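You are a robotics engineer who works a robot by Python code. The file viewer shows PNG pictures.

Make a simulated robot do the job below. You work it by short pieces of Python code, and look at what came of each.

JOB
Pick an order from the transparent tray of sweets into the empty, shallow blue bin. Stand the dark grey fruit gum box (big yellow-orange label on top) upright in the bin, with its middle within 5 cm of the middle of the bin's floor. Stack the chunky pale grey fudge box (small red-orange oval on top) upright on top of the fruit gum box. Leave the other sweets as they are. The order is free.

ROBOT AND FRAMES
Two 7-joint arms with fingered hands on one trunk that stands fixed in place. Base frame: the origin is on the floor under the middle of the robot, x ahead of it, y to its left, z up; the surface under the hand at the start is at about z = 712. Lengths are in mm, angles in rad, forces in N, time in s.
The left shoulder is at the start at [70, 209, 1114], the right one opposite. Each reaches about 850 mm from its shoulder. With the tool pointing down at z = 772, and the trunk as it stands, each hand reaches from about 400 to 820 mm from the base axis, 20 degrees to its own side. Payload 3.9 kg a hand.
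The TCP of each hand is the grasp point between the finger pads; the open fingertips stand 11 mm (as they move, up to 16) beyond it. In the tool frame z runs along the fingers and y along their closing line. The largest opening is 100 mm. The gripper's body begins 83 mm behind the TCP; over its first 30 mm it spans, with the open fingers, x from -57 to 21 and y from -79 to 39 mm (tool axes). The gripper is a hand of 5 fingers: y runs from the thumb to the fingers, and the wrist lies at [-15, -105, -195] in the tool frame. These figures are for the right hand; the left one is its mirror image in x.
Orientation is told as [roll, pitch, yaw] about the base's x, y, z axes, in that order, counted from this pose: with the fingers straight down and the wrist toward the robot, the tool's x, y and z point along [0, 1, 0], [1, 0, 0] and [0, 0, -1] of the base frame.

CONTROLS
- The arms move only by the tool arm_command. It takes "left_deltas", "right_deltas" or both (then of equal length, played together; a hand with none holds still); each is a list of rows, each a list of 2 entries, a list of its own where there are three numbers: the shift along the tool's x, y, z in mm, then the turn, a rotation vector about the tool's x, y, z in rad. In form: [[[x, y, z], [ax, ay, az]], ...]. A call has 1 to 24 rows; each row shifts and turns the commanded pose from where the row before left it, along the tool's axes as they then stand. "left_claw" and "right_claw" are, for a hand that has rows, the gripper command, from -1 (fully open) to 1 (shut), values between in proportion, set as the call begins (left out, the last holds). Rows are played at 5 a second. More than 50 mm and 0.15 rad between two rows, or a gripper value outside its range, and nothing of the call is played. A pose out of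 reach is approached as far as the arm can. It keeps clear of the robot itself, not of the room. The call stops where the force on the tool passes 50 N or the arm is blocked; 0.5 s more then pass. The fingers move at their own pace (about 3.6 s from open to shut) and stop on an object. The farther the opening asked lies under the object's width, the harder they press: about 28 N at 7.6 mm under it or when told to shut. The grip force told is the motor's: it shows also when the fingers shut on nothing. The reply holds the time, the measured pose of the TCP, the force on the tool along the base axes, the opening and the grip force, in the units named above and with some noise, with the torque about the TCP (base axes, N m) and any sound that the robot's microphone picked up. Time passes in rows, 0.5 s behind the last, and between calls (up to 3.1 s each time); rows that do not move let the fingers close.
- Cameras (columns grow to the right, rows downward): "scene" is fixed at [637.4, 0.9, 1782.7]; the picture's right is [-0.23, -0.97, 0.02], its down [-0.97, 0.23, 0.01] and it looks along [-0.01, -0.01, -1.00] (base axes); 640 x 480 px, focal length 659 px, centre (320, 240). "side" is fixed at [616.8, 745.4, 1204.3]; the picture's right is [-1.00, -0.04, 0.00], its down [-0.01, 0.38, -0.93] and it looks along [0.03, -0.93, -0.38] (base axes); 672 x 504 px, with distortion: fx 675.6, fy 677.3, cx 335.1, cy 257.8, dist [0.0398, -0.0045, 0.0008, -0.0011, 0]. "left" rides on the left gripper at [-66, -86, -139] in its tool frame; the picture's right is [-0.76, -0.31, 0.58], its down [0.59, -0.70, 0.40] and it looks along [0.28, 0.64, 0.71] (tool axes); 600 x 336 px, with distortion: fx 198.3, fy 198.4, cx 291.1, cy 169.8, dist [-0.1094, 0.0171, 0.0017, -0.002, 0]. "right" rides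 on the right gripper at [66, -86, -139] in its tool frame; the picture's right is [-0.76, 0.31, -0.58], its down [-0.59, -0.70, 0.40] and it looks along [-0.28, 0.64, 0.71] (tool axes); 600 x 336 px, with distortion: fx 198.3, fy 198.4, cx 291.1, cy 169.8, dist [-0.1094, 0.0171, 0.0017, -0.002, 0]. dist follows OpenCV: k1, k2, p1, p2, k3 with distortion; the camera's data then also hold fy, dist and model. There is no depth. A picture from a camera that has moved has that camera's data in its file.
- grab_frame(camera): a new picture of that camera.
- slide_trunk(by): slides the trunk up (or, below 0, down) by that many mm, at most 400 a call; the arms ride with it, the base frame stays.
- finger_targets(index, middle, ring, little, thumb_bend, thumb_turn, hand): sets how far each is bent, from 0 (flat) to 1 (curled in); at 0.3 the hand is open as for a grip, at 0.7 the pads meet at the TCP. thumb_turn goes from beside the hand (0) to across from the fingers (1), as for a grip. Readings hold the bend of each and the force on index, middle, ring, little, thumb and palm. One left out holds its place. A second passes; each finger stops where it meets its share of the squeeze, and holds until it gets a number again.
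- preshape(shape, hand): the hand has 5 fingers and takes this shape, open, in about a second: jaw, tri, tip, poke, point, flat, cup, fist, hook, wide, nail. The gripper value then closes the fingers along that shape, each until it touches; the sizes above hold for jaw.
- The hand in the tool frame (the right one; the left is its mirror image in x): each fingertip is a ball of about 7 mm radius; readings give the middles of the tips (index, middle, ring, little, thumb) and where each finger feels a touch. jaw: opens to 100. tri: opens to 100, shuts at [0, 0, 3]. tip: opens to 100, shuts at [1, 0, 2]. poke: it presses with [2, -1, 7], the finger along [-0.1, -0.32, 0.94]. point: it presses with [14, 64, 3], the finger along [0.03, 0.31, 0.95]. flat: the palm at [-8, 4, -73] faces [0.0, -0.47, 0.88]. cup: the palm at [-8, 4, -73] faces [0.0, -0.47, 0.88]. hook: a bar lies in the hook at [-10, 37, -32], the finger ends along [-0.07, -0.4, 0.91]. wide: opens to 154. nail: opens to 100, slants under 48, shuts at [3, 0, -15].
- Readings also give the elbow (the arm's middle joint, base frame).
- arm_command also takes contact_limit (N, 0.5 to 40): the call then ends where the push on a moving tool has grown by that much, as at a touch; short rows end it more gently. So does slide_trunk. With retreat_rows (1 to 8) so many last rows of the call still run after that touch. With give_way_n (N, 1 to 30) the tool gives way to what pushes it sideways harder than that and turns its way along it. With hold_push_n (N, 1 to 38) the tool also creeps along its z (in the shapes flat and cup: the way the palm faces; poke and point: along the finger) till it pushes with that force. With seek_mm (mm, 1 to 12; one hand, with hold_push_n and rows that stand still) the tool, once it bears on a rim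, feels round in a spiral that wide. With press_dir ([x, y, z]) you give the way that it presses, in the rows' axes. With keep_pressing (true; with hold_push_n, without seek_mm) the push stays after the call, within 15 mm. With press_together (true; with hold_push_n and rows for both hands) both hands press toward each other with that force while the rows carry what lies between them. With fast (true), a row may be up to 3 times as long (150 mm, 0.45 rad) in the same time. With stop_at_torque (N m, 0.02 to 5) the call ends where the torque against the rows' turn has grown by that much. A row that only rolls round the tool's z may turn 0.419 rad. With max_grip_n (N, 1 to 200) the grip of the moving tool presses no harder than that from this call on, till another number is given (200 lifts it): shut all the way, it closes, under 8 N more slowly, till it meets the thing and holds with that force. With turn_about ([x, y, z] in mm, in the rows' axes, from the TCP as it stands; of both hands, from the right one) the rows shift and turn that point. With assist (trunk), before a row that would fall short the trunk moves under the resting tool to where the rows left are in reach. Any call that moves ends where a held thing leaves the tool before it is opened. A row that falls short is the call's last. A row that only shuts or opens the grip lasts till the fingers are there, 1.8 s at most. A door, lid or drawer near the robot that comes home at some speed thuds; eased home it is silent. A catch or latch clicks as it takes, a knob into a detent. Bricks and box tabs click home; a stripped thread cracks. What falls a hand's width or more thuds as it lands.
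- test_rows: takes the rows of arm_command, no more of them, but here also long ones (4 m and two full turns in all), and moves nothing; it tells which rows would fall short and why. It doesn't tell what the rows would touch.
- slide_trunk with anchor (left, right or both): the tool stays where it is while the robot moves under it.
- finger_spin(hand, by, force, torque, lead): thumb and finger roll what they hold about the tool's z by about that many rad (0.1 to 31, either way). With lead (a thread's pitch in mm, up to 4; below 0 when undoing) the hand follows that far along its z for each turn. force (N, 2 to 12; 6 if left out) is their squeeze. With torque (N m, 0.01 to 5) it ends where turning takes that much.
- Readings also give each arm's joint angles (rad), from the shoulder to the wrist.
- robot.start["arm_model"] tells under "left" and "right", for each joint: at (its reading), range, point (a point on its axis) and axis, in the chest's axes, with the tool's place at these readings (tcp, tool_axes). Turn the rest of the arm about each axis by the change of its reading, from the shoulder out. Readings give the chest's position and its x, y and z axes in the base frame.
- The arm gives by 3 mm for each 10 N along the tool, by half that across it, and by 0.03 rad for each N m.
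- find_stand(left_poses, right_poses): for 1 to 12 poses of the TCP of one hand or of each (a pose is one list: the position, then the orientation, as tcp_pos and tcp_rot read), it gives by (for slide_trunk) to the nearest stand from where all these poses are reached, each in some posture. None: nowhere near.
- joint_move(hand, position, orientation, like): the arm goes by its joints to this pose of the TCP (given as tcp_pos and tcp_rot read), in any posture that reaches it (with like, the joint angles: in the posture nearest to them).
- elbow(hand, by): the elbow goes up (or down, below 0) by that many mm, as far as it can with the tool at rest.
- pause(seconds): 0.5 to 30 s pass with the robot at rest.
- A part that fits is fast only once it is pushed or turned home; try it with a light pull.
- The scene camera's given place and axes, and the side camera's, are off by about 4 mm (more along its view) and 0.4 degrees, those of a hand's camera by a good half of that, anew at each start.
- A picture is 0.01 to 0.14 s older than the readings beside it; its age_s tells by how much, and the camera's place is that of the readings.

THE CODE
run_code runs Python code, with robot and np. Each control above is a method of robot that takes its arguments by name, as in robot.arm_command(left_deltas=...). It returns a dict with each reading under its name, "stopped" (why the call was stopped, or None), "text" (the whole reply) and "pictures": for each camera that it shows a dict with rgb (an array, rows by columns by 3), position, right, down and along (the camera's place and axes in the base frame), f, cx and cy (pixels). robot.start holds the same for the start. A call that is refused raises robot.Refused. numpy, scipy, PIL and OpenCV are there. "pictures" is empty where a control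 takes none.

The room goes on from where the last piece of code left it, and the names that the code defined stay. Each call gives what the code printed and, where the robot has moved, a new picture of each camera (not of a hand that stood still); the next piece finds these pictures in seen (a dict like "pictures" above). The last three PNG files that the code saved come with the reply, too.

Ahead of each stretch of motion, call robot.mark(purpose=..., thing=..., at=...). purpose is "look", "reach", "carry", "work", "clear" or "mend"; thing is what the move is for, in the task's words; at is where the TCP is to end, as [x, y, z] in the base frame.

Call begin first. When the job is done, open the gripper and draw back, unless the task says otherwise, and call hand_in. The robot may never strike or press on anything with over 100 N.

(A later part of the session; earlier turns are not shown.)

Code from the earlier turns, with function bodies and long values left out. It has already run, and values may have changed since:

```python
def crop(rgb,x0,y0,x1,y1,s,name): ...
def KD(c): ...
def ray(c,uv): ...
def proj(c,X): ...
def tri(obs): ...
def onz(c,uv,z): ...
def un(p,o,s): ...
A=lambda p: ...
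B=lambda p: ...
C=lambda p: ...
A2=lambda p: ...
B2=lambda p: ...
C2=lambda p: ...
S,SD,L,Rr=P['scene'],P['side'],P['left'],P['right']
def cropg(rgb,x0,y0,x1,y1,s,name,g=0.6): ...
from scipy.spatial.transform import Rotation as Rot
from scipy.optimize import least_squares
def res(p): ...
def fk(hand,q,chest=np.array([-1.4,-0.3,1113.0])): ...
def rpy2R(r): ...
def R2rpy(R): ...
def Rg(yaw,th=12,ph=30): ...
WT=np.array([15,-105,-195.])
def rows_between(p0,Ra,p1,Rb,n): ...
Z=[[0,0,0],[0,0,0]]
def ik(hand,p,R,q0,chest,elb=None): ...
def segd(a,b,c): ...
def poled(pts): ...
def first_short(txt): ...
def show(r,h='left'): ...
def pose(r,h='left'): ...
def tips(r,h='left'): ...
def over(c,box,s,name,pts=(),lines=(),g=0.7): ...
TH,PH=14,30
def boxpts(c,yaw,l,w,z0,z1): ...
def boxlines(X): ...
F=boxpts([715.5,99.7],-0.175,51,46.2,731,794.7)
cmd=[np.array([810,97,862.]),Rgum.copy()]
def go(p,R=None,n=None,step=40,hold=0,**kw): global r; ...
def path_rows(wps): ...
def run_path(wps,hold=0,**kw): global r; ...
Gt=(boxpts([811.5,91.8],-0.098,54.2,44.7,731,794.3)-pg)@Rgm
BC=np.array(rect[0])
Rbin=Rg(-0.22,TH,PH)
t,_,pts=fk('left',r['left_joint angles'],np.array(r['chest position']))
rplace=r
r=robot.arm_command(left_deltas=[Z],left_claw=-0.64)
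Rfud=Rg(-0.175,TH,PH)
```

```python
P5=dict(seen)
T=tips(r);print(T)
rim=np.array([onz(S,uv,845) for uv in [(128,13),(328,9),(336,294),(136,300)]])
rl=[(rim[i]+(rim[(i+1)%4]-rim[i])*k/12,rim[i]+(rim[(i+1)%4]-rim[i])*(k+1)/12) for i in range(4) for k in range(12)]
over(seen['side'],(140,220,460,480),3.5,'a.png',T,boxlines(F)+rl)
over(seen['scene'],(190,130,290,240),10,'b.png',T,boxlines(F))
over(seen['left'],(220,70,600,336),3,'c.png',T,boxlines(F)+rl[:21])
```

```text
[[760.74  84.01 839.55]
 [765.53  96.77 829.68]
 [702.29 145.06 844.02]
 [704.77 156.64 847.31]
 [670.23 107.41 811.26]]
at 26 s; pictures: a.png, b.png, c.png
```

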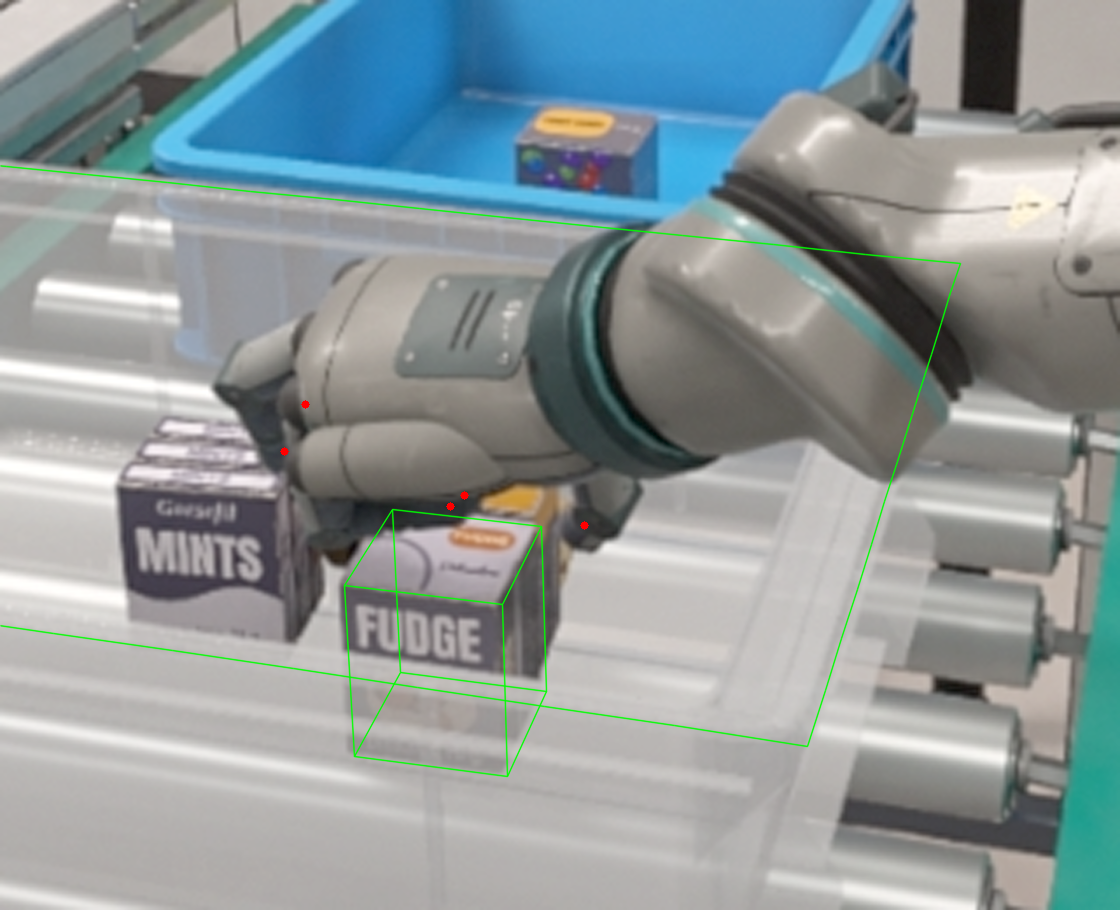

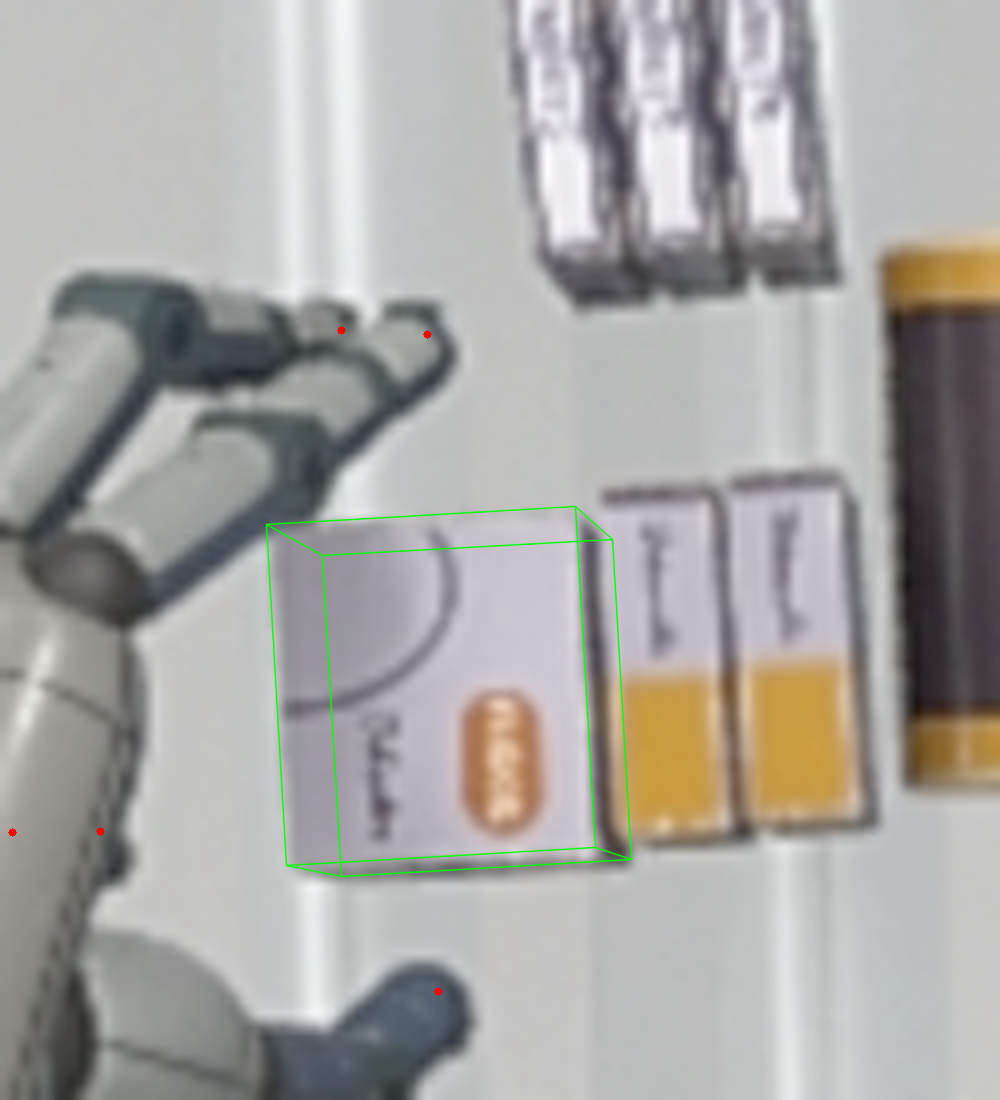

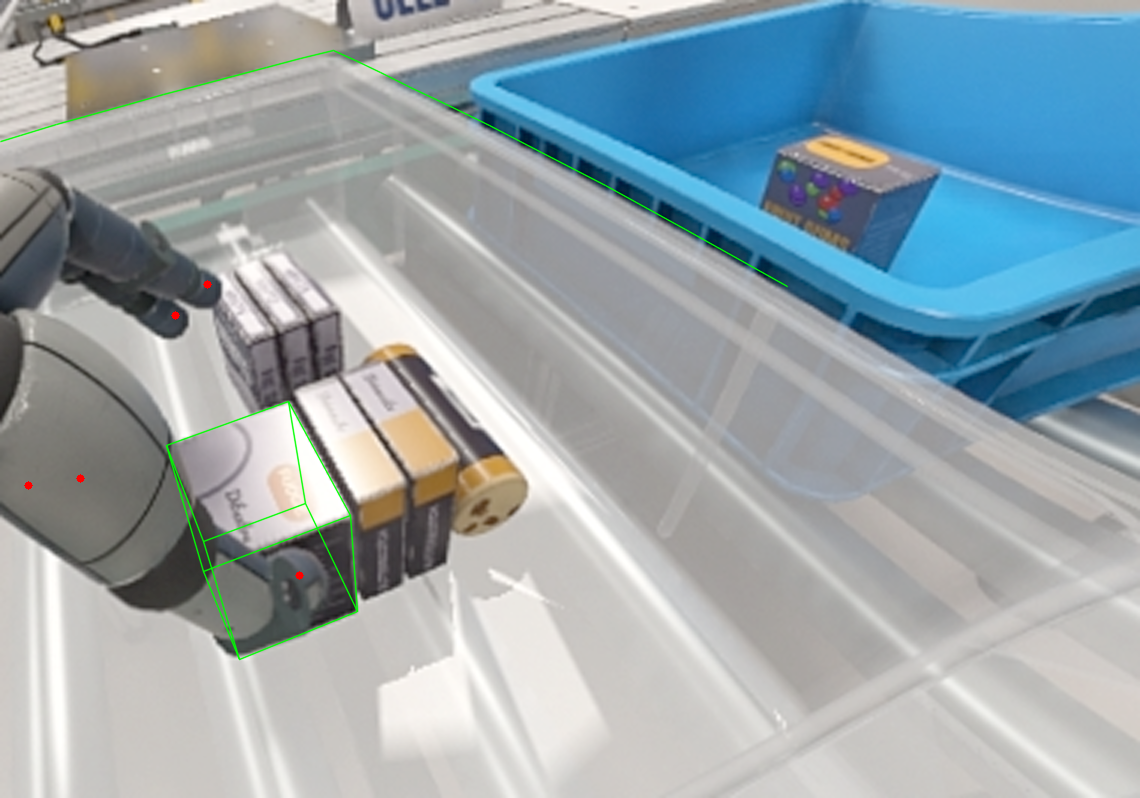

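```python
robot.mark(purpose='reach',thing='pale grey fudge box',at=[718.3,102.7,777])
run_path([([718.3,102.7,777],Rfud,5)],contact_limit=5,left_claw=-0.4)
assert not r['stopped'] and max(r['left_finger forces'])<0.6
r=robot.arm_command(left_deltas=[Z],left_claw=1,max_grip_n=10);show(r);print(r.get('left_touch'));rf=r
```

```text
time: 28.0
left_tcp_pos: [718.1, 102.9, 776.9]
left_tcp_rot: [-0.524, -0.244, -0.176]
left_contact_force: [-0.4, 0.5, 0.9]
left_torque: [-0.03, -0.01, 0.03]
left_opening: 70.7
left_grip_force: 0.0
left_shape: tri
left_bend: [0.42, 0.42, 0.94, 0.96, 0.42, 0.99]
left_finger forces: [0.0, 0.0, 0.0, 0.0, 0.0, 0.0]
left_fingertips: [[-8.9, 42.0, 4.4], [9.1, 42.3, 4.1], [23.9, -16.8, -40.5], [32.6, -15.6, -49.1], [0.1, -43.4, 2.5]]
left_joint angles: [1.841, 0.665, 0.951, 1.306, -0.562, -0.274, 0.01]
left_elbow: [307.2, 363.9, 1018.1]
left joints allow a turn about the tool's z of: [1.047, -1.92]
trunk travel left (down, up): [-613.0, 227.0]
chest position: [1.1, -0.1, 970.3]
chest axes: [[1.0, 0.0, 0.0], [0.0, 1.0, -0.0001], [0.0, 0.0001, 1.0]]
stopped: None t 30.1
  tcp_pos [718.0, 102.6, 777.4]
  tcp_rot [-0.524, -0.244, -0.178]
  contact_force [0.2, 0.6, 0.6]
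  torque [-0.01, 0.04, -0.03]
  opening 44.4
  grip_force 10.1
  bend [0.53, 0.56, 0.97, 1.0, 0.49, 0.99]
  finger forces [5.3, 7.8, 0.1, 0.0, 12.8, 0.0]
  fingertips [[-8.7, 28.4, 4.3], [9.2, 25.1, 3.4], [22.9, -18.4, -46.1], [32.1, -17.3, -54.8], [-1.0, -36.6, 4.5]]
  joint angles [1.841, 0.663, 0.951, 1.306, -0.562, -0.274, 0.012]
  elbow [307.2, 363.9, 1018.1]
  chest [1.0, -0.2, 970.3]
[[-10.1, 24.7, -1.9], [8.0, 20.0, 3.5], None, None, [0.4, -31.7, 4.2]]
at 30 s; pictures: scene, left, side
```

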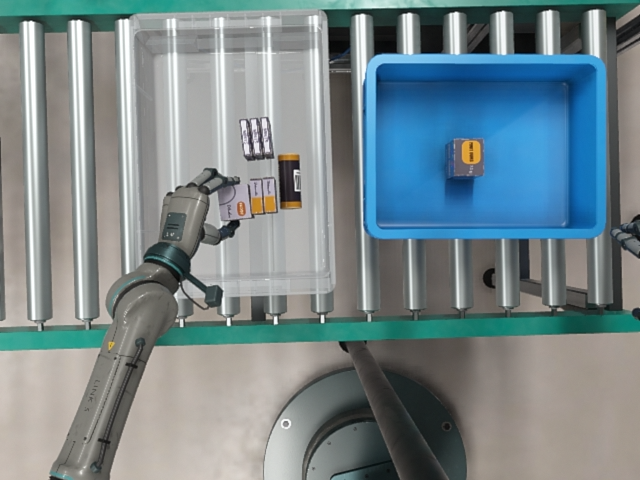

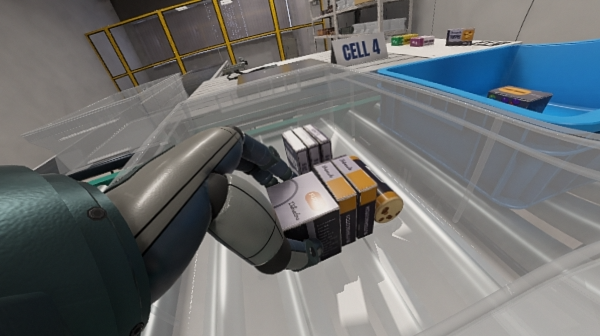

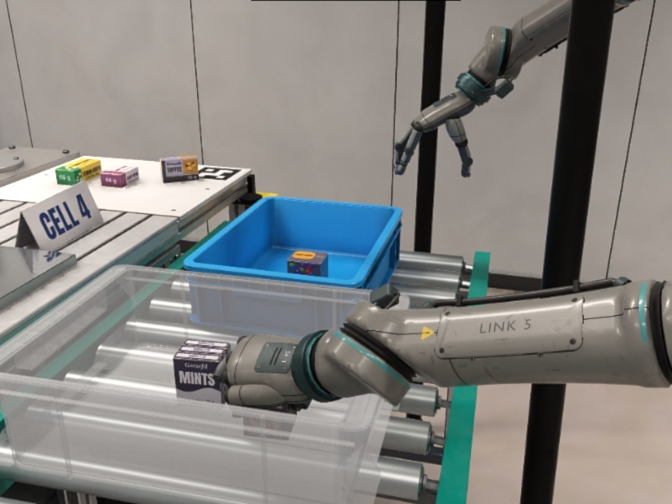

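```python
Pf=dict(seen);T=tips(r);print(T)
pp,Rp=pose(rplace);Gp=pp+Gt@Rp.T;print(Gp,Gp.mean(0))
over(seen['scene'],(435,125,500,195),14,'a.png',[],boxlines(Gp))
over(seen['scene'],(190,130,290,240),10,'b.png',T,boxlines(F))
over(seen['left'],(240,140,400,320),6,'c.png',T,boxlines(F))
```

```text
[[743.26  88.22 784.87]
 [744.88 104.13 776.14]
 [701.26 149.19 800.57]
 [703.79 161.25 803.68]
 [683.3  105.68 765.26]]
[[ 727.9  -243.52  792.71]
 [ 718.35 -287.19  792.75]
 [ 665.4  -275.61  792.7 ]
 [ 674.95 -231.94  792.65]
 [ 727.95 -243.59  729.41]
 [ 718.4  -287.26  729.45]
 [ 665.45 -275.68  729.4 ]
 [ 675.   -232.02  729.35]] [ 696.67 -259.6   761.05]
at 30 s; pictures: a.png, b.png, c.png
```

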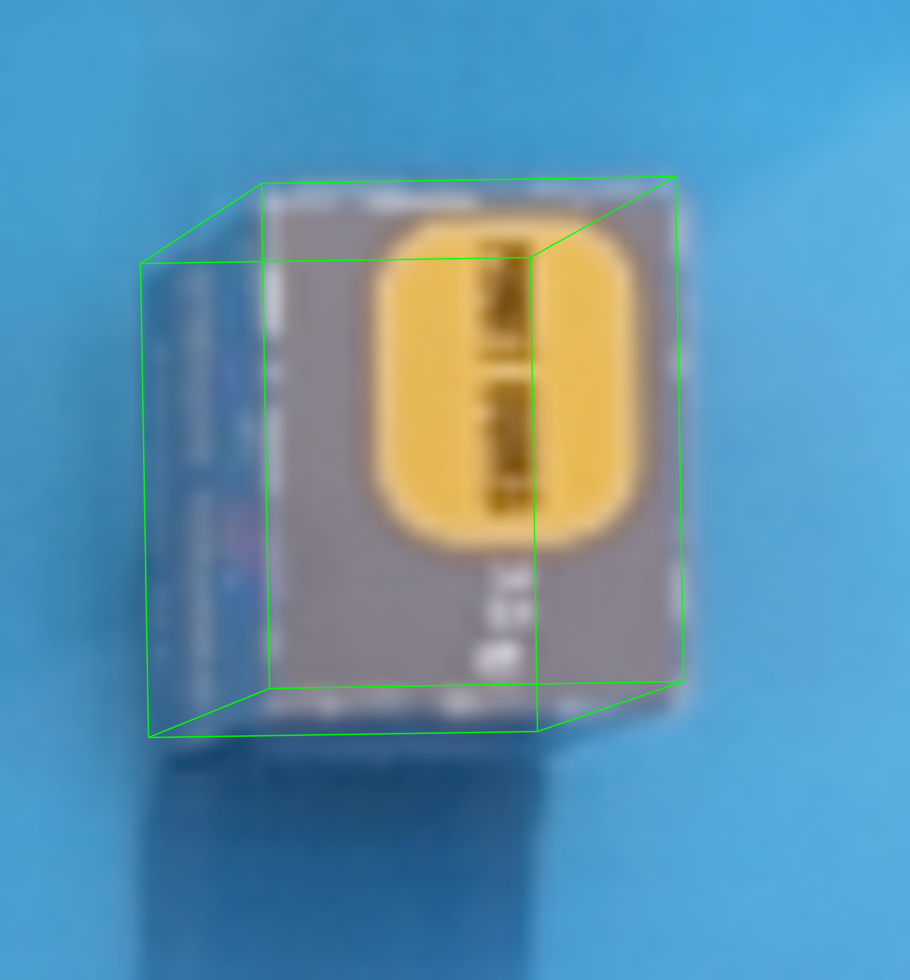

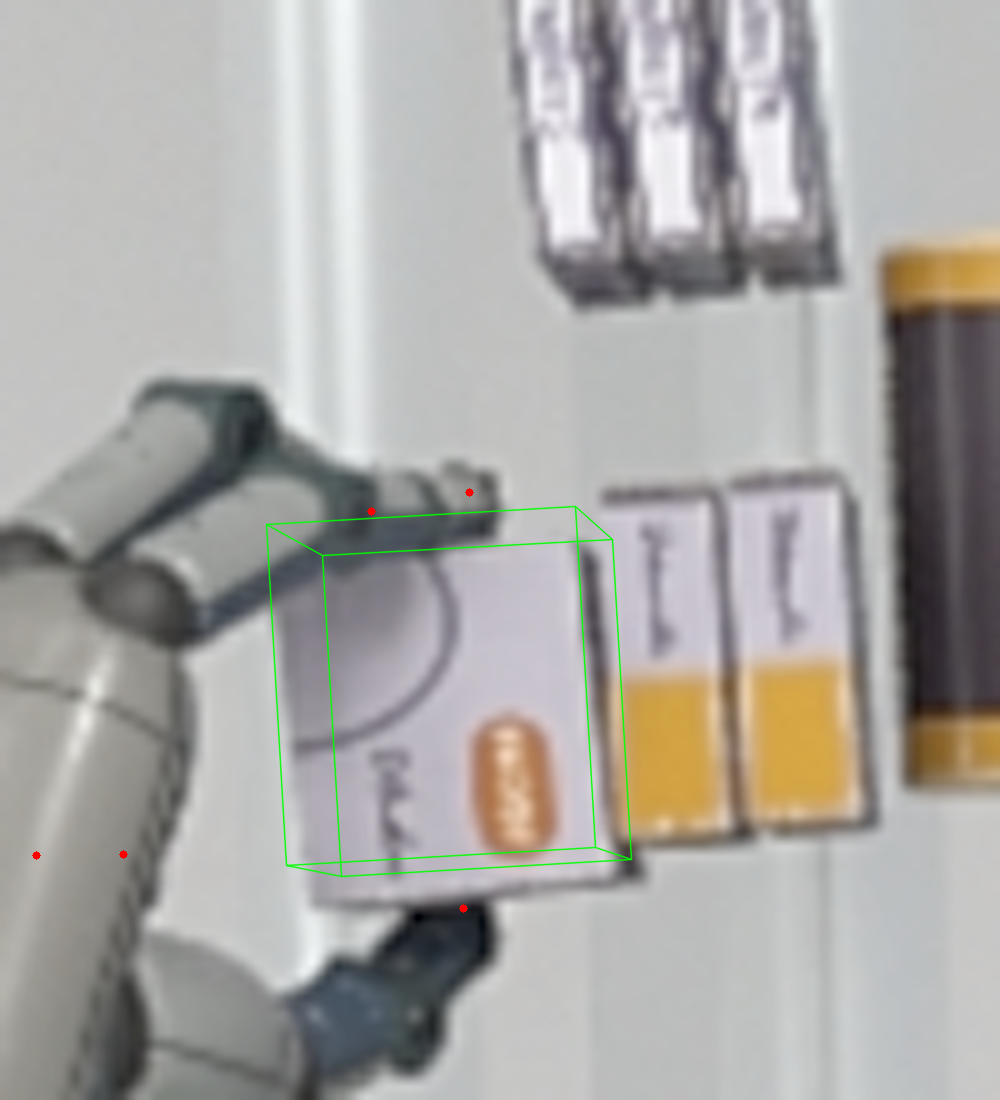

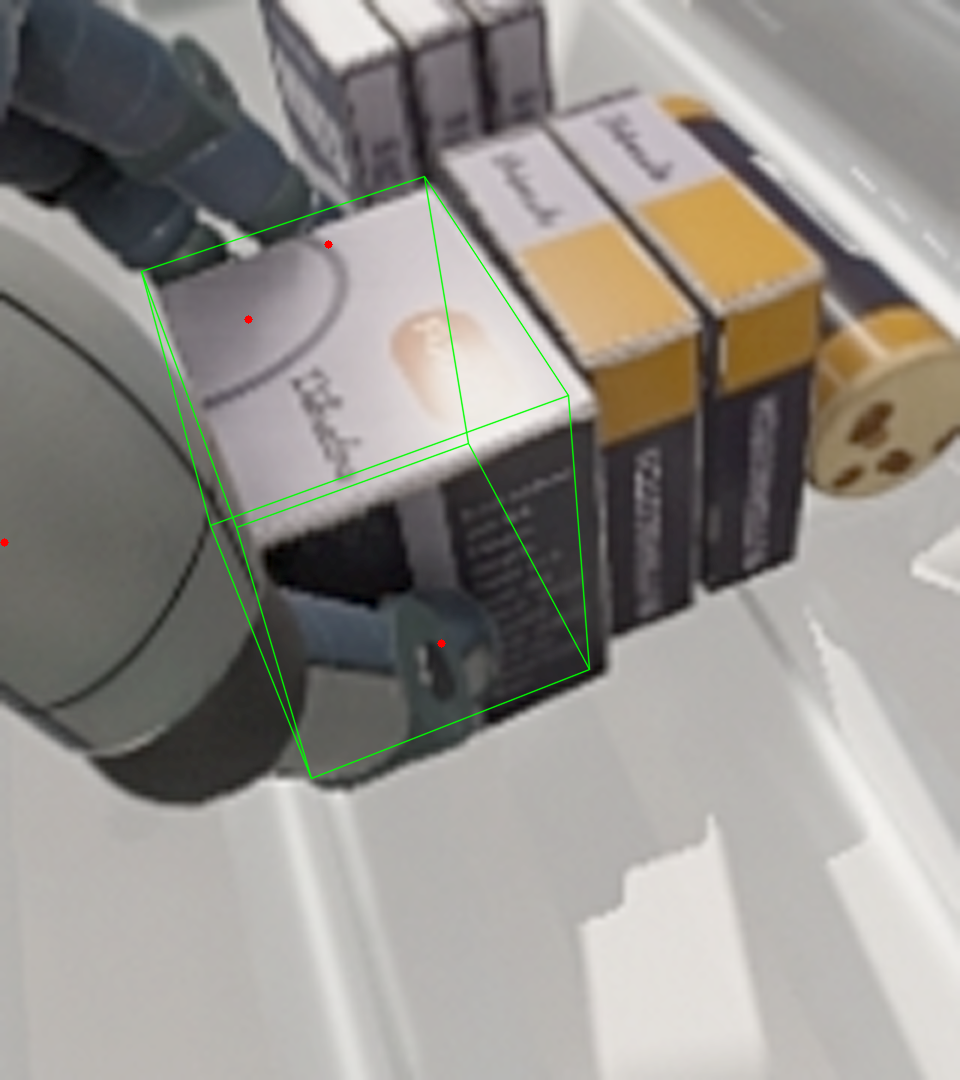

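```python
robot.mark(purpose='carry',thing='pale grey fudge box',at=[703,-257,840])
run_path([([718.5,104.5,783],Rfud,1),([719,107,798],Rfud,1),([719,108,848],Rfud,2),([719,98,890],Rfud,2),([719,75,914],Rfud,1)])
```

```text
time: 32.0
left_tcp_pos: [720.5, 74.6, 913.7]
left_tcp_rot: [-0.523, -0.243, -0.176]
left_contact_force: [0.2, -0.4, -1.3]
left_torque: [0.01, -0.03, -0.03]
left_opening: 43.3
left_grip_force: 10.5
left_shape: tri
left_bend: [0.54, 0.56, 1.0, 1.0, 0.5, 1.0]
left_finger forces: [3.4, 8.0, 0.1, 0.1, 11.4, 0.0]
left_fingertips: [[-8.7, 27.0, 4.8], [8.9, 23.9, 4.2], [23.2, -19.4, -55.3], [31.6, -17.0, -63.3], [0.5, -36.7, 4.0]]
left_touch: [[-9.1, 21.7, 2.4], [7.7, 20.4, 4.4], -, -, [1.0, -30.6, 3.9]]
left_joint angles: [2.135, 0.571, 0.873, 1.29, -0.524, -0.464, 0.293]
left_elbow: [294.5, 345.2, 1091.3]
left joints allow a turn about the tool's z of: [1.047, -1.571]
trunk travel left (down, up): [-613.0, 227.0]
chest position: [0.3, 0.5, 970.4]
chest axes: [[1.0, 0.0, -0.0001], [0.0, 1.0, 0.0002], [0.0001, -0.0002, 1.0]]
at 32 s; pictures: scene, left, side
```

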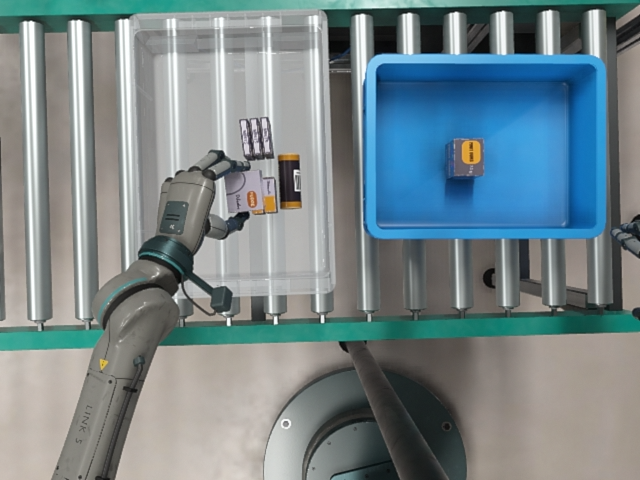

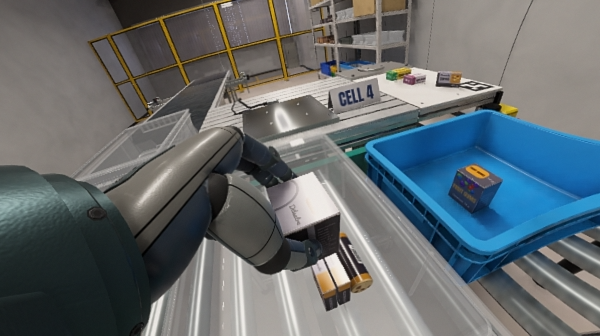

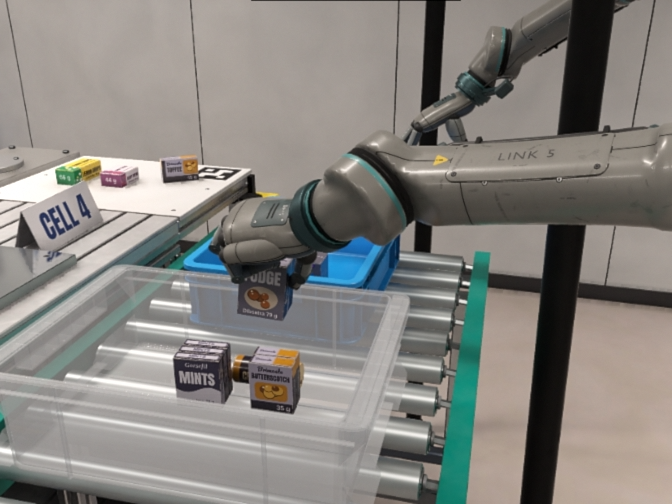

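```python
pf,Rfm=pose(rf)
Ft=(boxpts([711,98.3],-0.145,51,46.2,731,794.7)-pf)@Rfm
p,R=pose(r);Fn=p+Ft@R.T
P6=dict(seen);r6=r
over(seen['side'],(200,230,330,340),8,'a.png',tips(r),boxlines(Fn))
over(seen['scene'],(195,150,275,230),12,'b.png',tips(r),boxlines(Fn))
over(seen['left'],(240,140,400,320),6,'c.png',tips(r),boxlines(Fn))
```

```text
at 32 s; pictures: a.png, b.png, c.png
```

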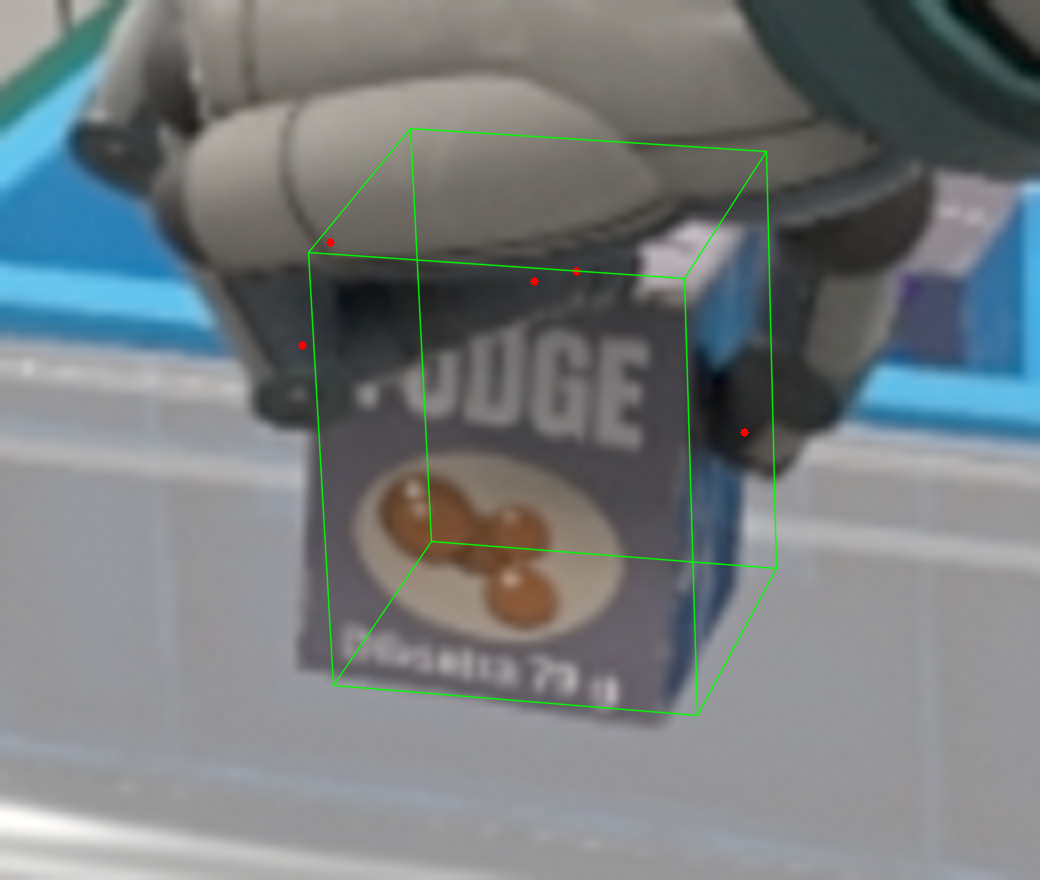

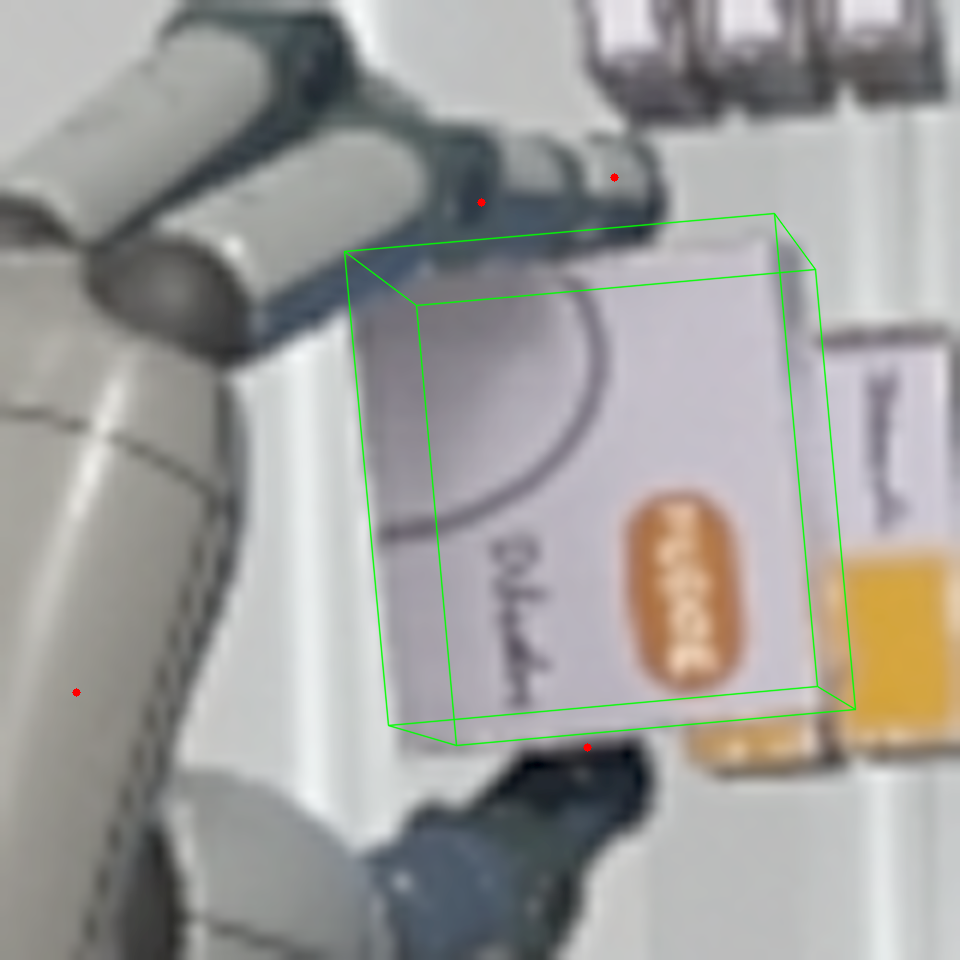

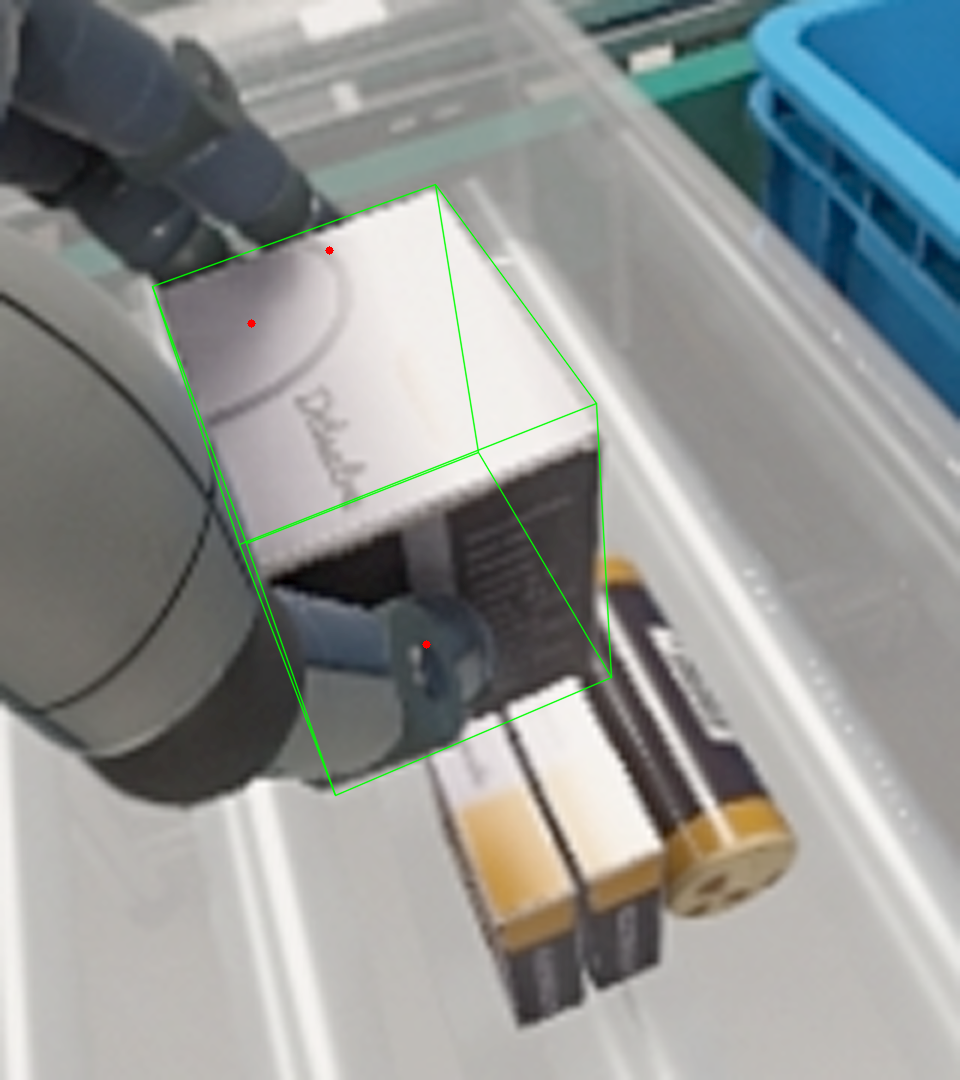

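```python
FB=boxpts([0,0],0,51,46.2,-31.75,31.75)
def fitbox(obs,c0,yaw0,B=FB):
    def f(x):
        X=x[:3]+B@Rot.from_euler('xyz',x[3:6]).as_matrix().T;res=[]
        for k,(c,o,s,d) in enumerate(obs):
            sc=np.linalg.norm(x[:3]-c['position'])/c['f'];off=x[6+2*k:8+2*k]
            for i,uv in d.items(): res+=list(((proj(c,X[i])[0]-un(uv,o,s))*sc-off)/0.6)
            res+=list(off/2)
        return res
    s=least_squares(f,list(c0)+[0,0,yaw0]+[0,0]*len(obs));print('centre',s.x[:3],'rpy deg',np.degrees(s.x[3:6]),'off',s.x[6:],'rms',np.sqrt(np.mean(s.fun**2)).round(2))
    return s.x[:3],Rot.from_euler('xyz',s.x[3:6]).as_matrix()
cF,RF=fitbox([(P6['side'],(200,230),8,{4:(298,668),7:(662,724),3:(690,302),6:(738,575)}),
 (P6['scene'],(195,150),12,{1:(775,240),3:(400,755),2:(822,712)}),
 (P6['left'],(240,140),6,{0:(157,292),1:(437,187),2:(605,437),6:(592,665)})],Fn.mean(0),-0.15)
p,R=pose(r6);cFt=R.T@(cF-p);RFt=R.T@RF;print(cFt)
gt=np.array([onz(S,un(uv,(435,125),14),793) for uv in [(262,190),(688,183),(688,712),(262,715)]]);GC=gt.mean(0);print(gt,GC,np.linalg.norm(GC[:2]-BC))
def place_pose(yaw,tilt=0,dz=0,off=(0,0)):
    Rb=Rot.from_euler('xyz',[0,-np.radians(tilt),yaw]).as_matrix();Rt=Rb@RFt.T
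    c=GC+[off[0],off[1],dz]+Rb@[0,0,31.75];return c-Rt@cFt,Rt
ch=np.array(r['chest position'])
for tilt in (0,2,4):
  for yaw in (-0.23,-0.15,-0.05,0.05):
    pt,Rt=place_pose(yaw,tilt);w=pt+Rt@WT-ch-[70,208.7,0]
    rows,_=path_rows([([712,-130,914],Rt,5),(pt+[0,30,50],Rt,3),(pt+[0,0,15],Rt,2),(pt-[0,0,3],Rt,2)])
    print(tilt,yaw,pt,R2rpy(Rt),np.linalg.norm(w).round(),np.degrees(np.arctan2(w[1],w[0])).round(1),robot.test_rows(left_deltas=rows)['text'].split('\n')[0][:170])
```

```text
centre [714.98  69.34 896.49] rpy deg [ 0.07 -5.51 -7.89] off [ 0.83  2.07  0.65 -1.51  0.88  0.14] rms 0.52
[ 2.47 -8.53 16.6 ]
[[ 727.06 -243.4   793.  ]
 [ 717.28 -288.31  793.  ]
 [ 661.96 -275.3   793.  ]
 [ 672.21 -230.48  793.  ]] [ 694.63 -259.37  793.  ] 19.042094394963588
0 -0.23 [ 702.21 -254.99  841.42] [-0.53 -0.15 -0.27] 628.0 -31.0 every row is in reach
0 -0.15 [ 701.83 -254.4   841.42] [-0.53 -0.15 -0.19] 622.0 -32.1 every row is in reach
0 -0.05 [ 701.3  -253.7   841.42] [-0.53 -0.15 -0.09] 617.0 -33.6 every row is in reach
0 0.05 [ 700.7  -253.06  841.42] [-0.53 -0.15  0.01] 613.0 -35.1 every row is in reach
2 -0.23 [ 700.56 -254.6   841.61] [-0.53 -0.18 -0.27] 622.0 -31.2 every row is in reach
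2 -0.15 [ 700.16 -254.14  841.61] [-0.53 -0.18 -0.19] 616.0 -32.3 every row is in reach
2 -0.05 [ 699.61 -253.62  841.61] [-0.53 -0.18 -0.09] 611.0 -33.9 every row is in reach
2 0.05 [ 699.01 -253.15  841.61] [-0.53 -0.18  0.01] 608.0 -35.5 every row is in reach
4 -0.23 [ 698.9  -254.22  841.75] [-0.53 -0.22 -0.27] 616.0 -31.4 every row is in reach
4 -0.15 [ 698.48 -253.89  841.75] [-0.53 -0.22 -0.19] 610.0 -32.6 every row is in reach
4 -0.05 [ 697.91 -253.53  841.75] [-0.53 -0.22 -0.09] 605.0 -34.2 every row is in reach
4 0.05 [ 697.31 -253.23  841.75] [-0.53 -0.22  0.01] 603.0 -35.9 every row is in reach
at 32 s; pictures: scene, side
```

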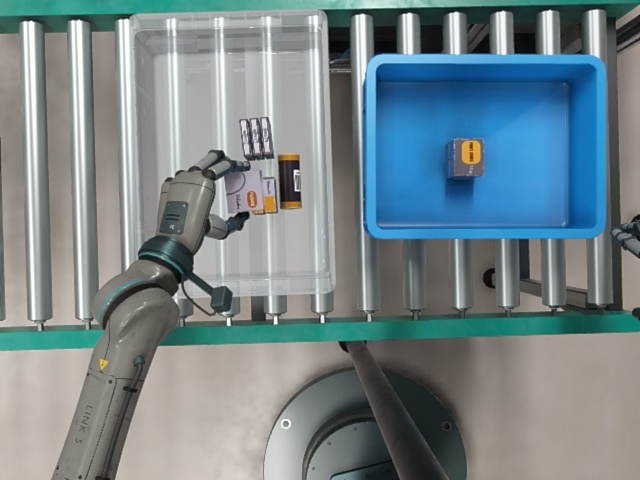

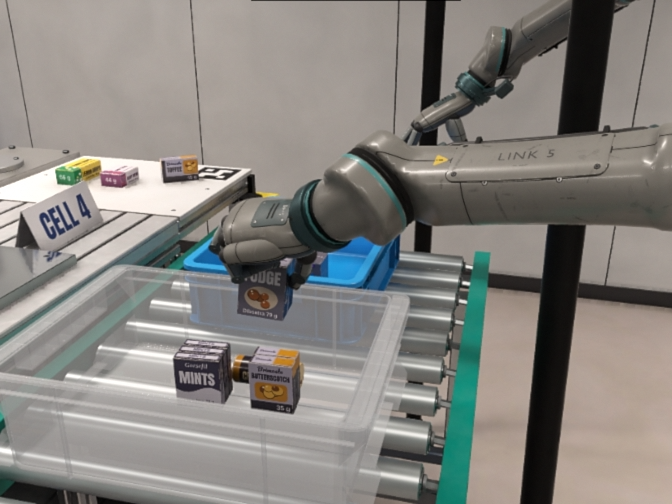

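```python
pt,Rt=place_pose(-0.17,1.0)
for dz in (0,40):
    q,err=ik('left',pt+[0,0,dz],Rt,np.array(rplace['left_joint angles']),ch,np.array([300,0,1300.]));print(q,err,poled(fk('left',q,ch)[2]))
    assert poled(fk('left',q,ch)[2])>85
robot.mark(purpose='carry',thing='pale grey fudge box',at=[round(float(v),1) for v in pt])
run_path([([706,-140,914],Rt,6),(pt+[0,45,60],Rt,2),(pt+[0,12,40],Rt,1),(pt+[0,0,24],Rt,1),(pt+[0,0,14],Rt,1)])
print(poled(fk('left',r['left_joint angles'],np.array(r['chest position']))[2]))
```

```text
[ 1.84 -0.4   0.67  0.5  -0.33 -0.52  0.68] 0.10694541494993454 97.93303857838953
[ 1.89 -0.4   0.73  0.45 -0.33 -0.62  0.71] 0.12121917393814488 96.65946607453532
time: 34.7
left_tcp_pos: [702.2, -254.0, 855.1]
left_tcp_rot: [-0.528, -0.164, -0.206]
left_contact_force: [-0.9, -0.5, -0.9]
left_torque: [-0.01, 0.0, 0.03]
left_opening: 43.3
left_grip_force: 10.0
left_shape: tri
left_bend: [0.54, 0.56, 1.0, 1.0, 0.5, 1.0]
left_finger forces: [3.2, 8.0, 0.0, 0.0, 11.4, 0.1]
left_fingertips: [[-7.7, 26.7, 3.7], [9.8, 24.6, 4.7], [23.2, -19.4, -55.3], [31.6, -17.0, -63.3], [0.5, -36.7, 4.0]]
left_touch: [[-9.8, 22.2, 1.8], [7.5, 20.4, 4.4], -, -, [0.4, -30.7, 4.1]]
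left_joint angles: [1.836, -0.391, 0.75, 0.468, -0.414, -0.569, 0.712]
left_elbow: [324.5, 78.9, 1014.3]
left joints allow a turn about the tool's z of: [0.349, 0.0]
trunk travel left (down, up): [-613.0, 227.0]
chest position: [-0.8, -0.5, 972.6]
chest axes: [[1.0, 0.0, -0.0002], [0.0, 1.0, 0.0001], [0.0002, -0.0001, 1.0]]
99.0210072218385
at 35 s; pictures: scene, left, side
```

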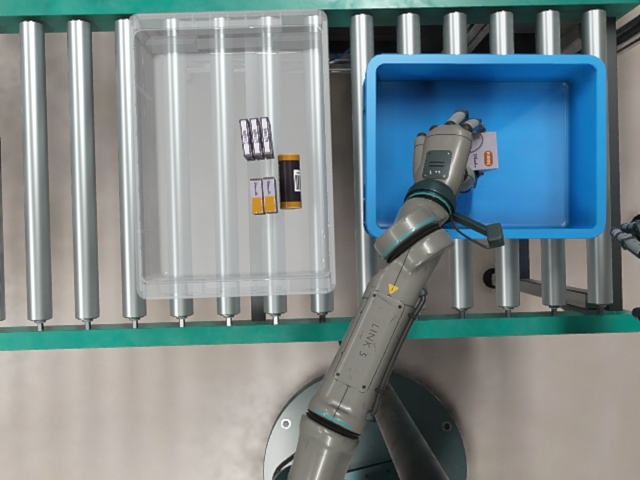

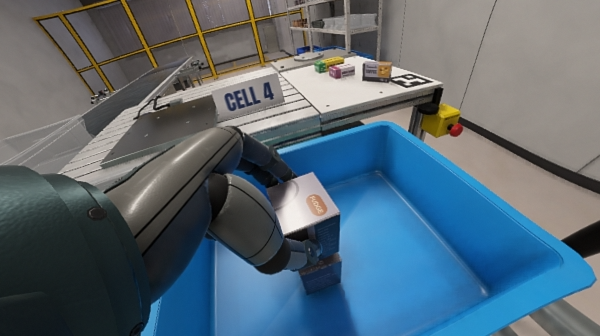

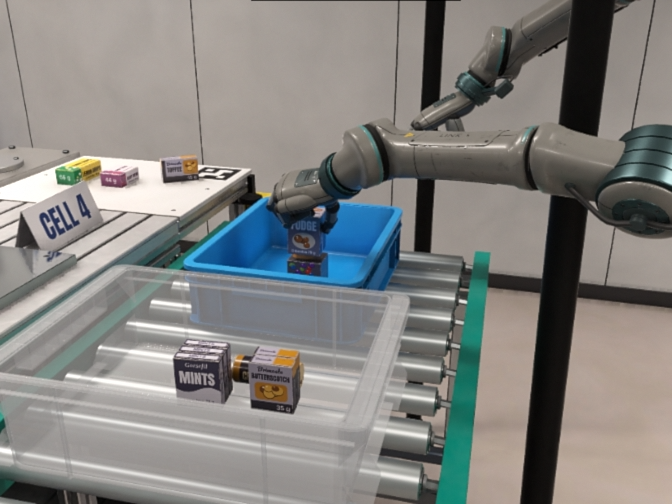

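```python
P7=dict(seen);r7=r
p,R=pose(r);Fn=p+R@cFt+FB@(R@RFt).T
Gb=boxpts(GC,-0.22,55.5,45.5,729.5,793)
ll=boxlines(Fn)+boxlines(Gb)[:4]
over(seen['side'],(265,195,355,285),11,'a.png',[],ll)
over(seen['scene'],(435,110,515,190),12,'b.png',[],ll)
over(seen['left'],(240,140,400,320),6,'c.png',[],ll)
```

```text
at 35 s; pictures: a.png, b.png, c.png
```

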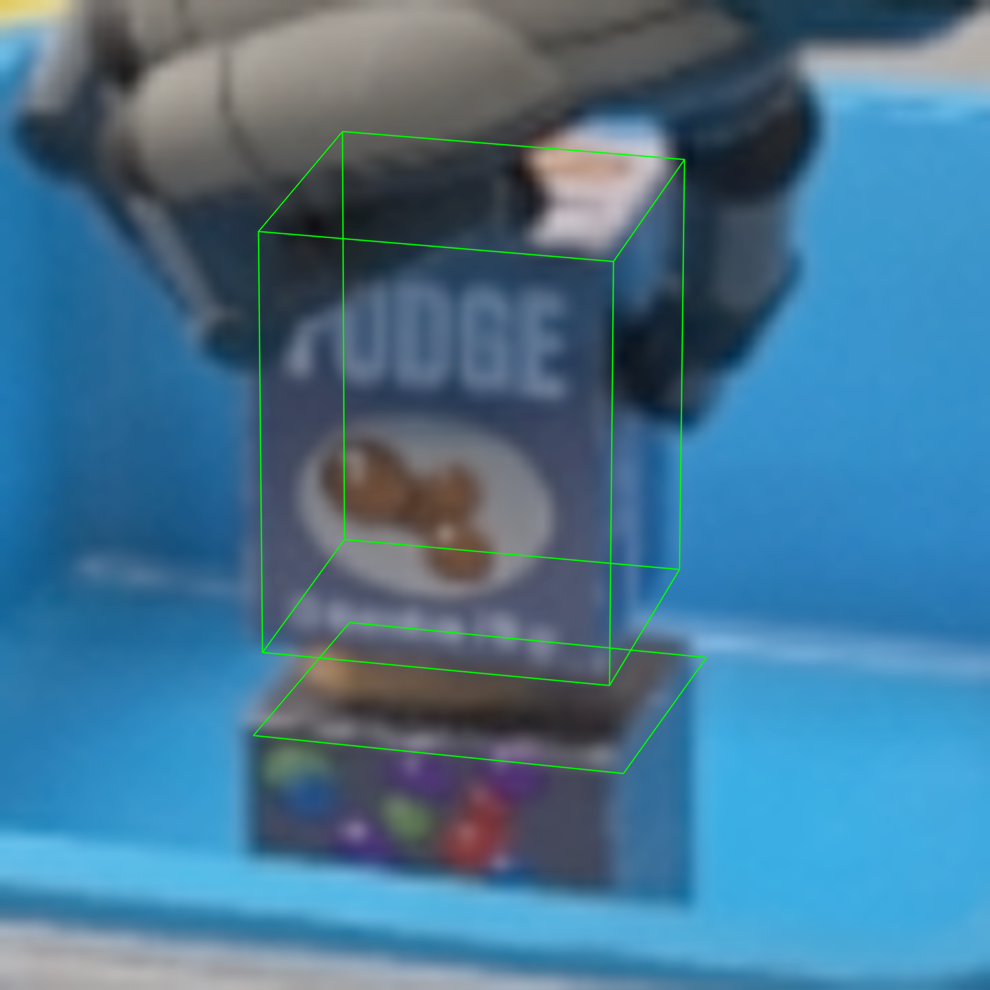

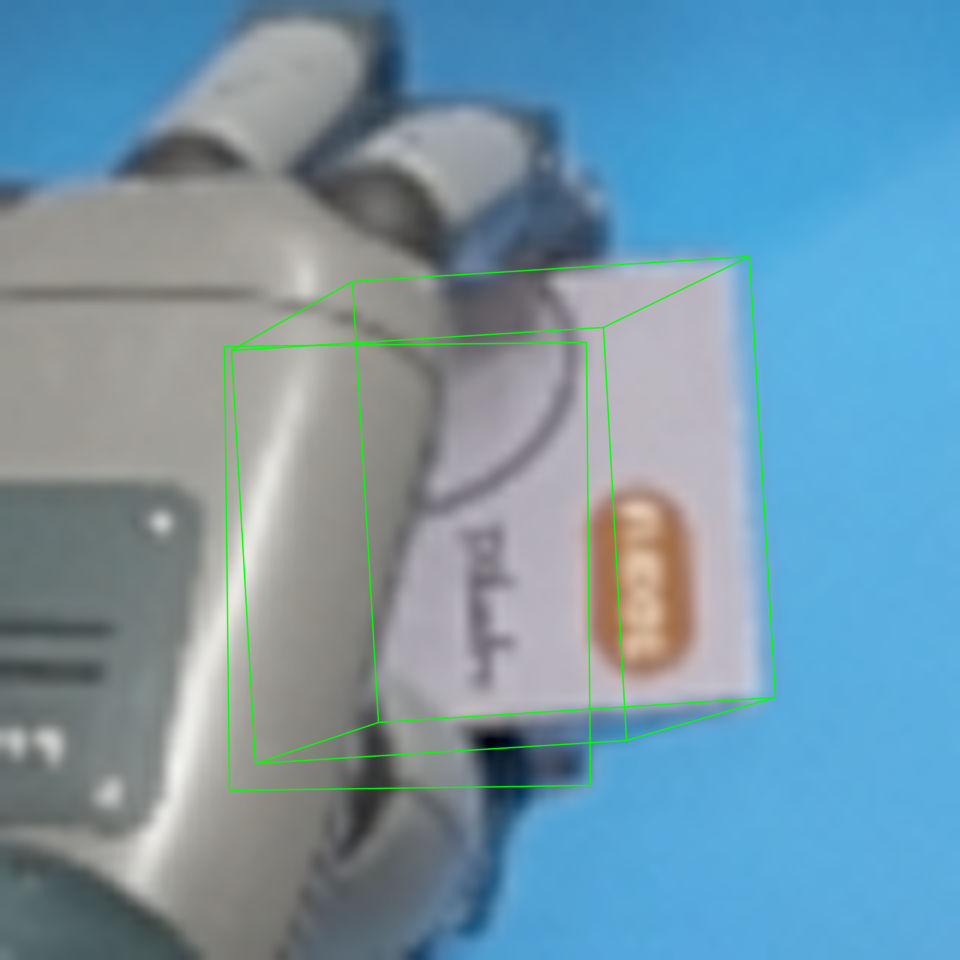

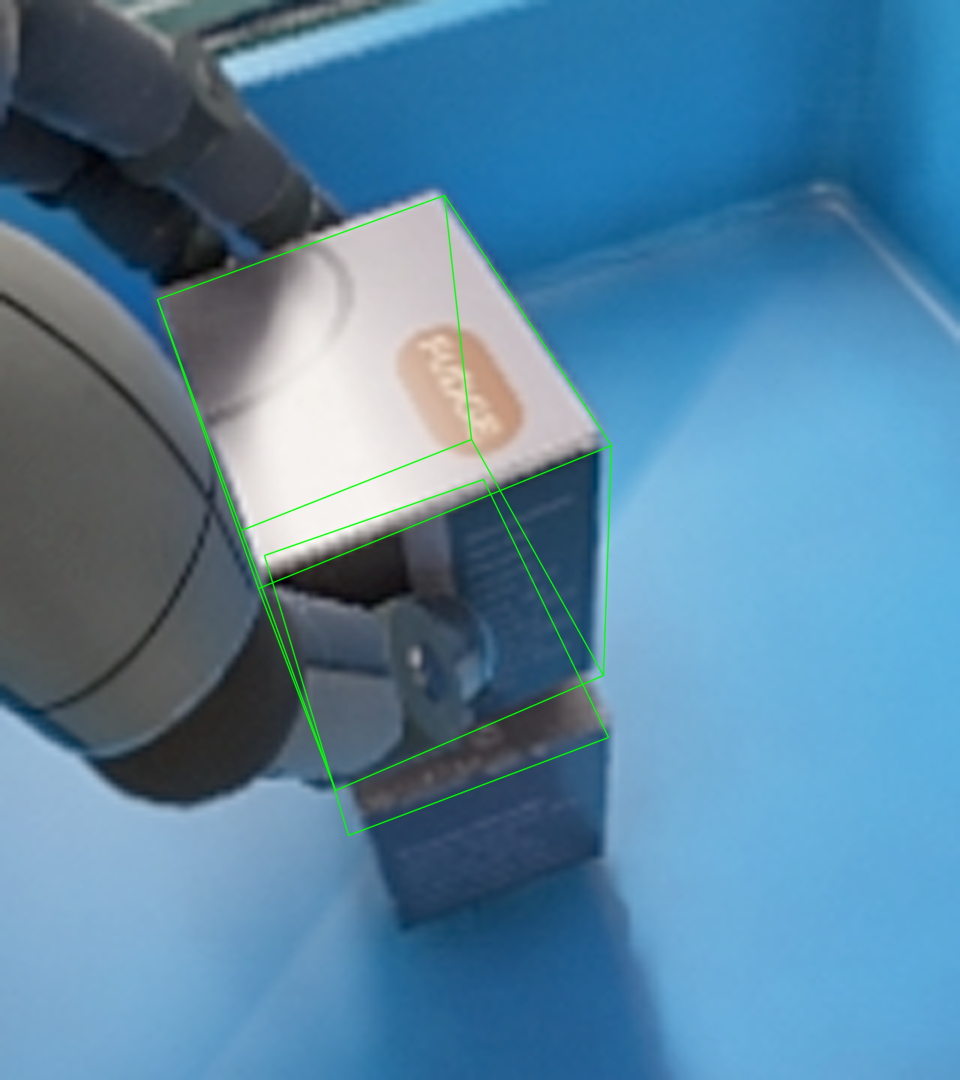

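```python
xy=list(pt[:2]+[-1,-0.7])
run_path([(xy+[846],Rt,2),(xy+[834],Rt,8)],contact_limit=2.5)
```

```text
time: 36.6
left_tcp_pos: [701.2, -254.7, 843.5]
left_tcp_rot: [-0.53, -0.166, -0.206]
left_contact_force: [-0.1, -0.6, 0.7]
left_torque: [0.03, 0.03, -0.01]
left_opening: 43.3
left_grip_force: 9.8
left_shape: tri
left_bend: [0.54, 0.56, 1.0, 1.0, 0.5, 1.0]
left_finger forces: [3.5, 8.5, 0.1, 0.1, 11.7, 0.0]
left_fingertips: [[-8.4, 28.1, 3.5], [9.8, 24.6, 4.7], [23.2, -19.4, -55.3], [31.6, -17.0, -63.3], [-0.7, -35.7, 3.9]]
left_touch: [[-9.2, 23.4, 2.2], [8.4, 20.2, 4.6], -, -, [-0.4, -30.4, 3.5]]
left_joint angles: [1.829, -0.387, 0.733, 0.496, -0.422, -0.531, 0.716]
left_elbow: [324.1, 79.3, 1014.1]
left joints allow a turn about the tool's z of: [0.349, 0.0]
trunk travel left (down, up): [-613.0, 227.0]
chest position: [-1.1, -0.3, 972.6]
chest axes: [[1.0, 0.0, 0.0001], [0.0, 1.0, -0.0001], [-0.0001, 0.0001, 1.0]]
stopped in row 7 (left hand): the force on the tool changed by as much as was asked; the commanded pose now lies on the row's line, as far along as the tool got
at 37 s; pictures: scene, left, side
```

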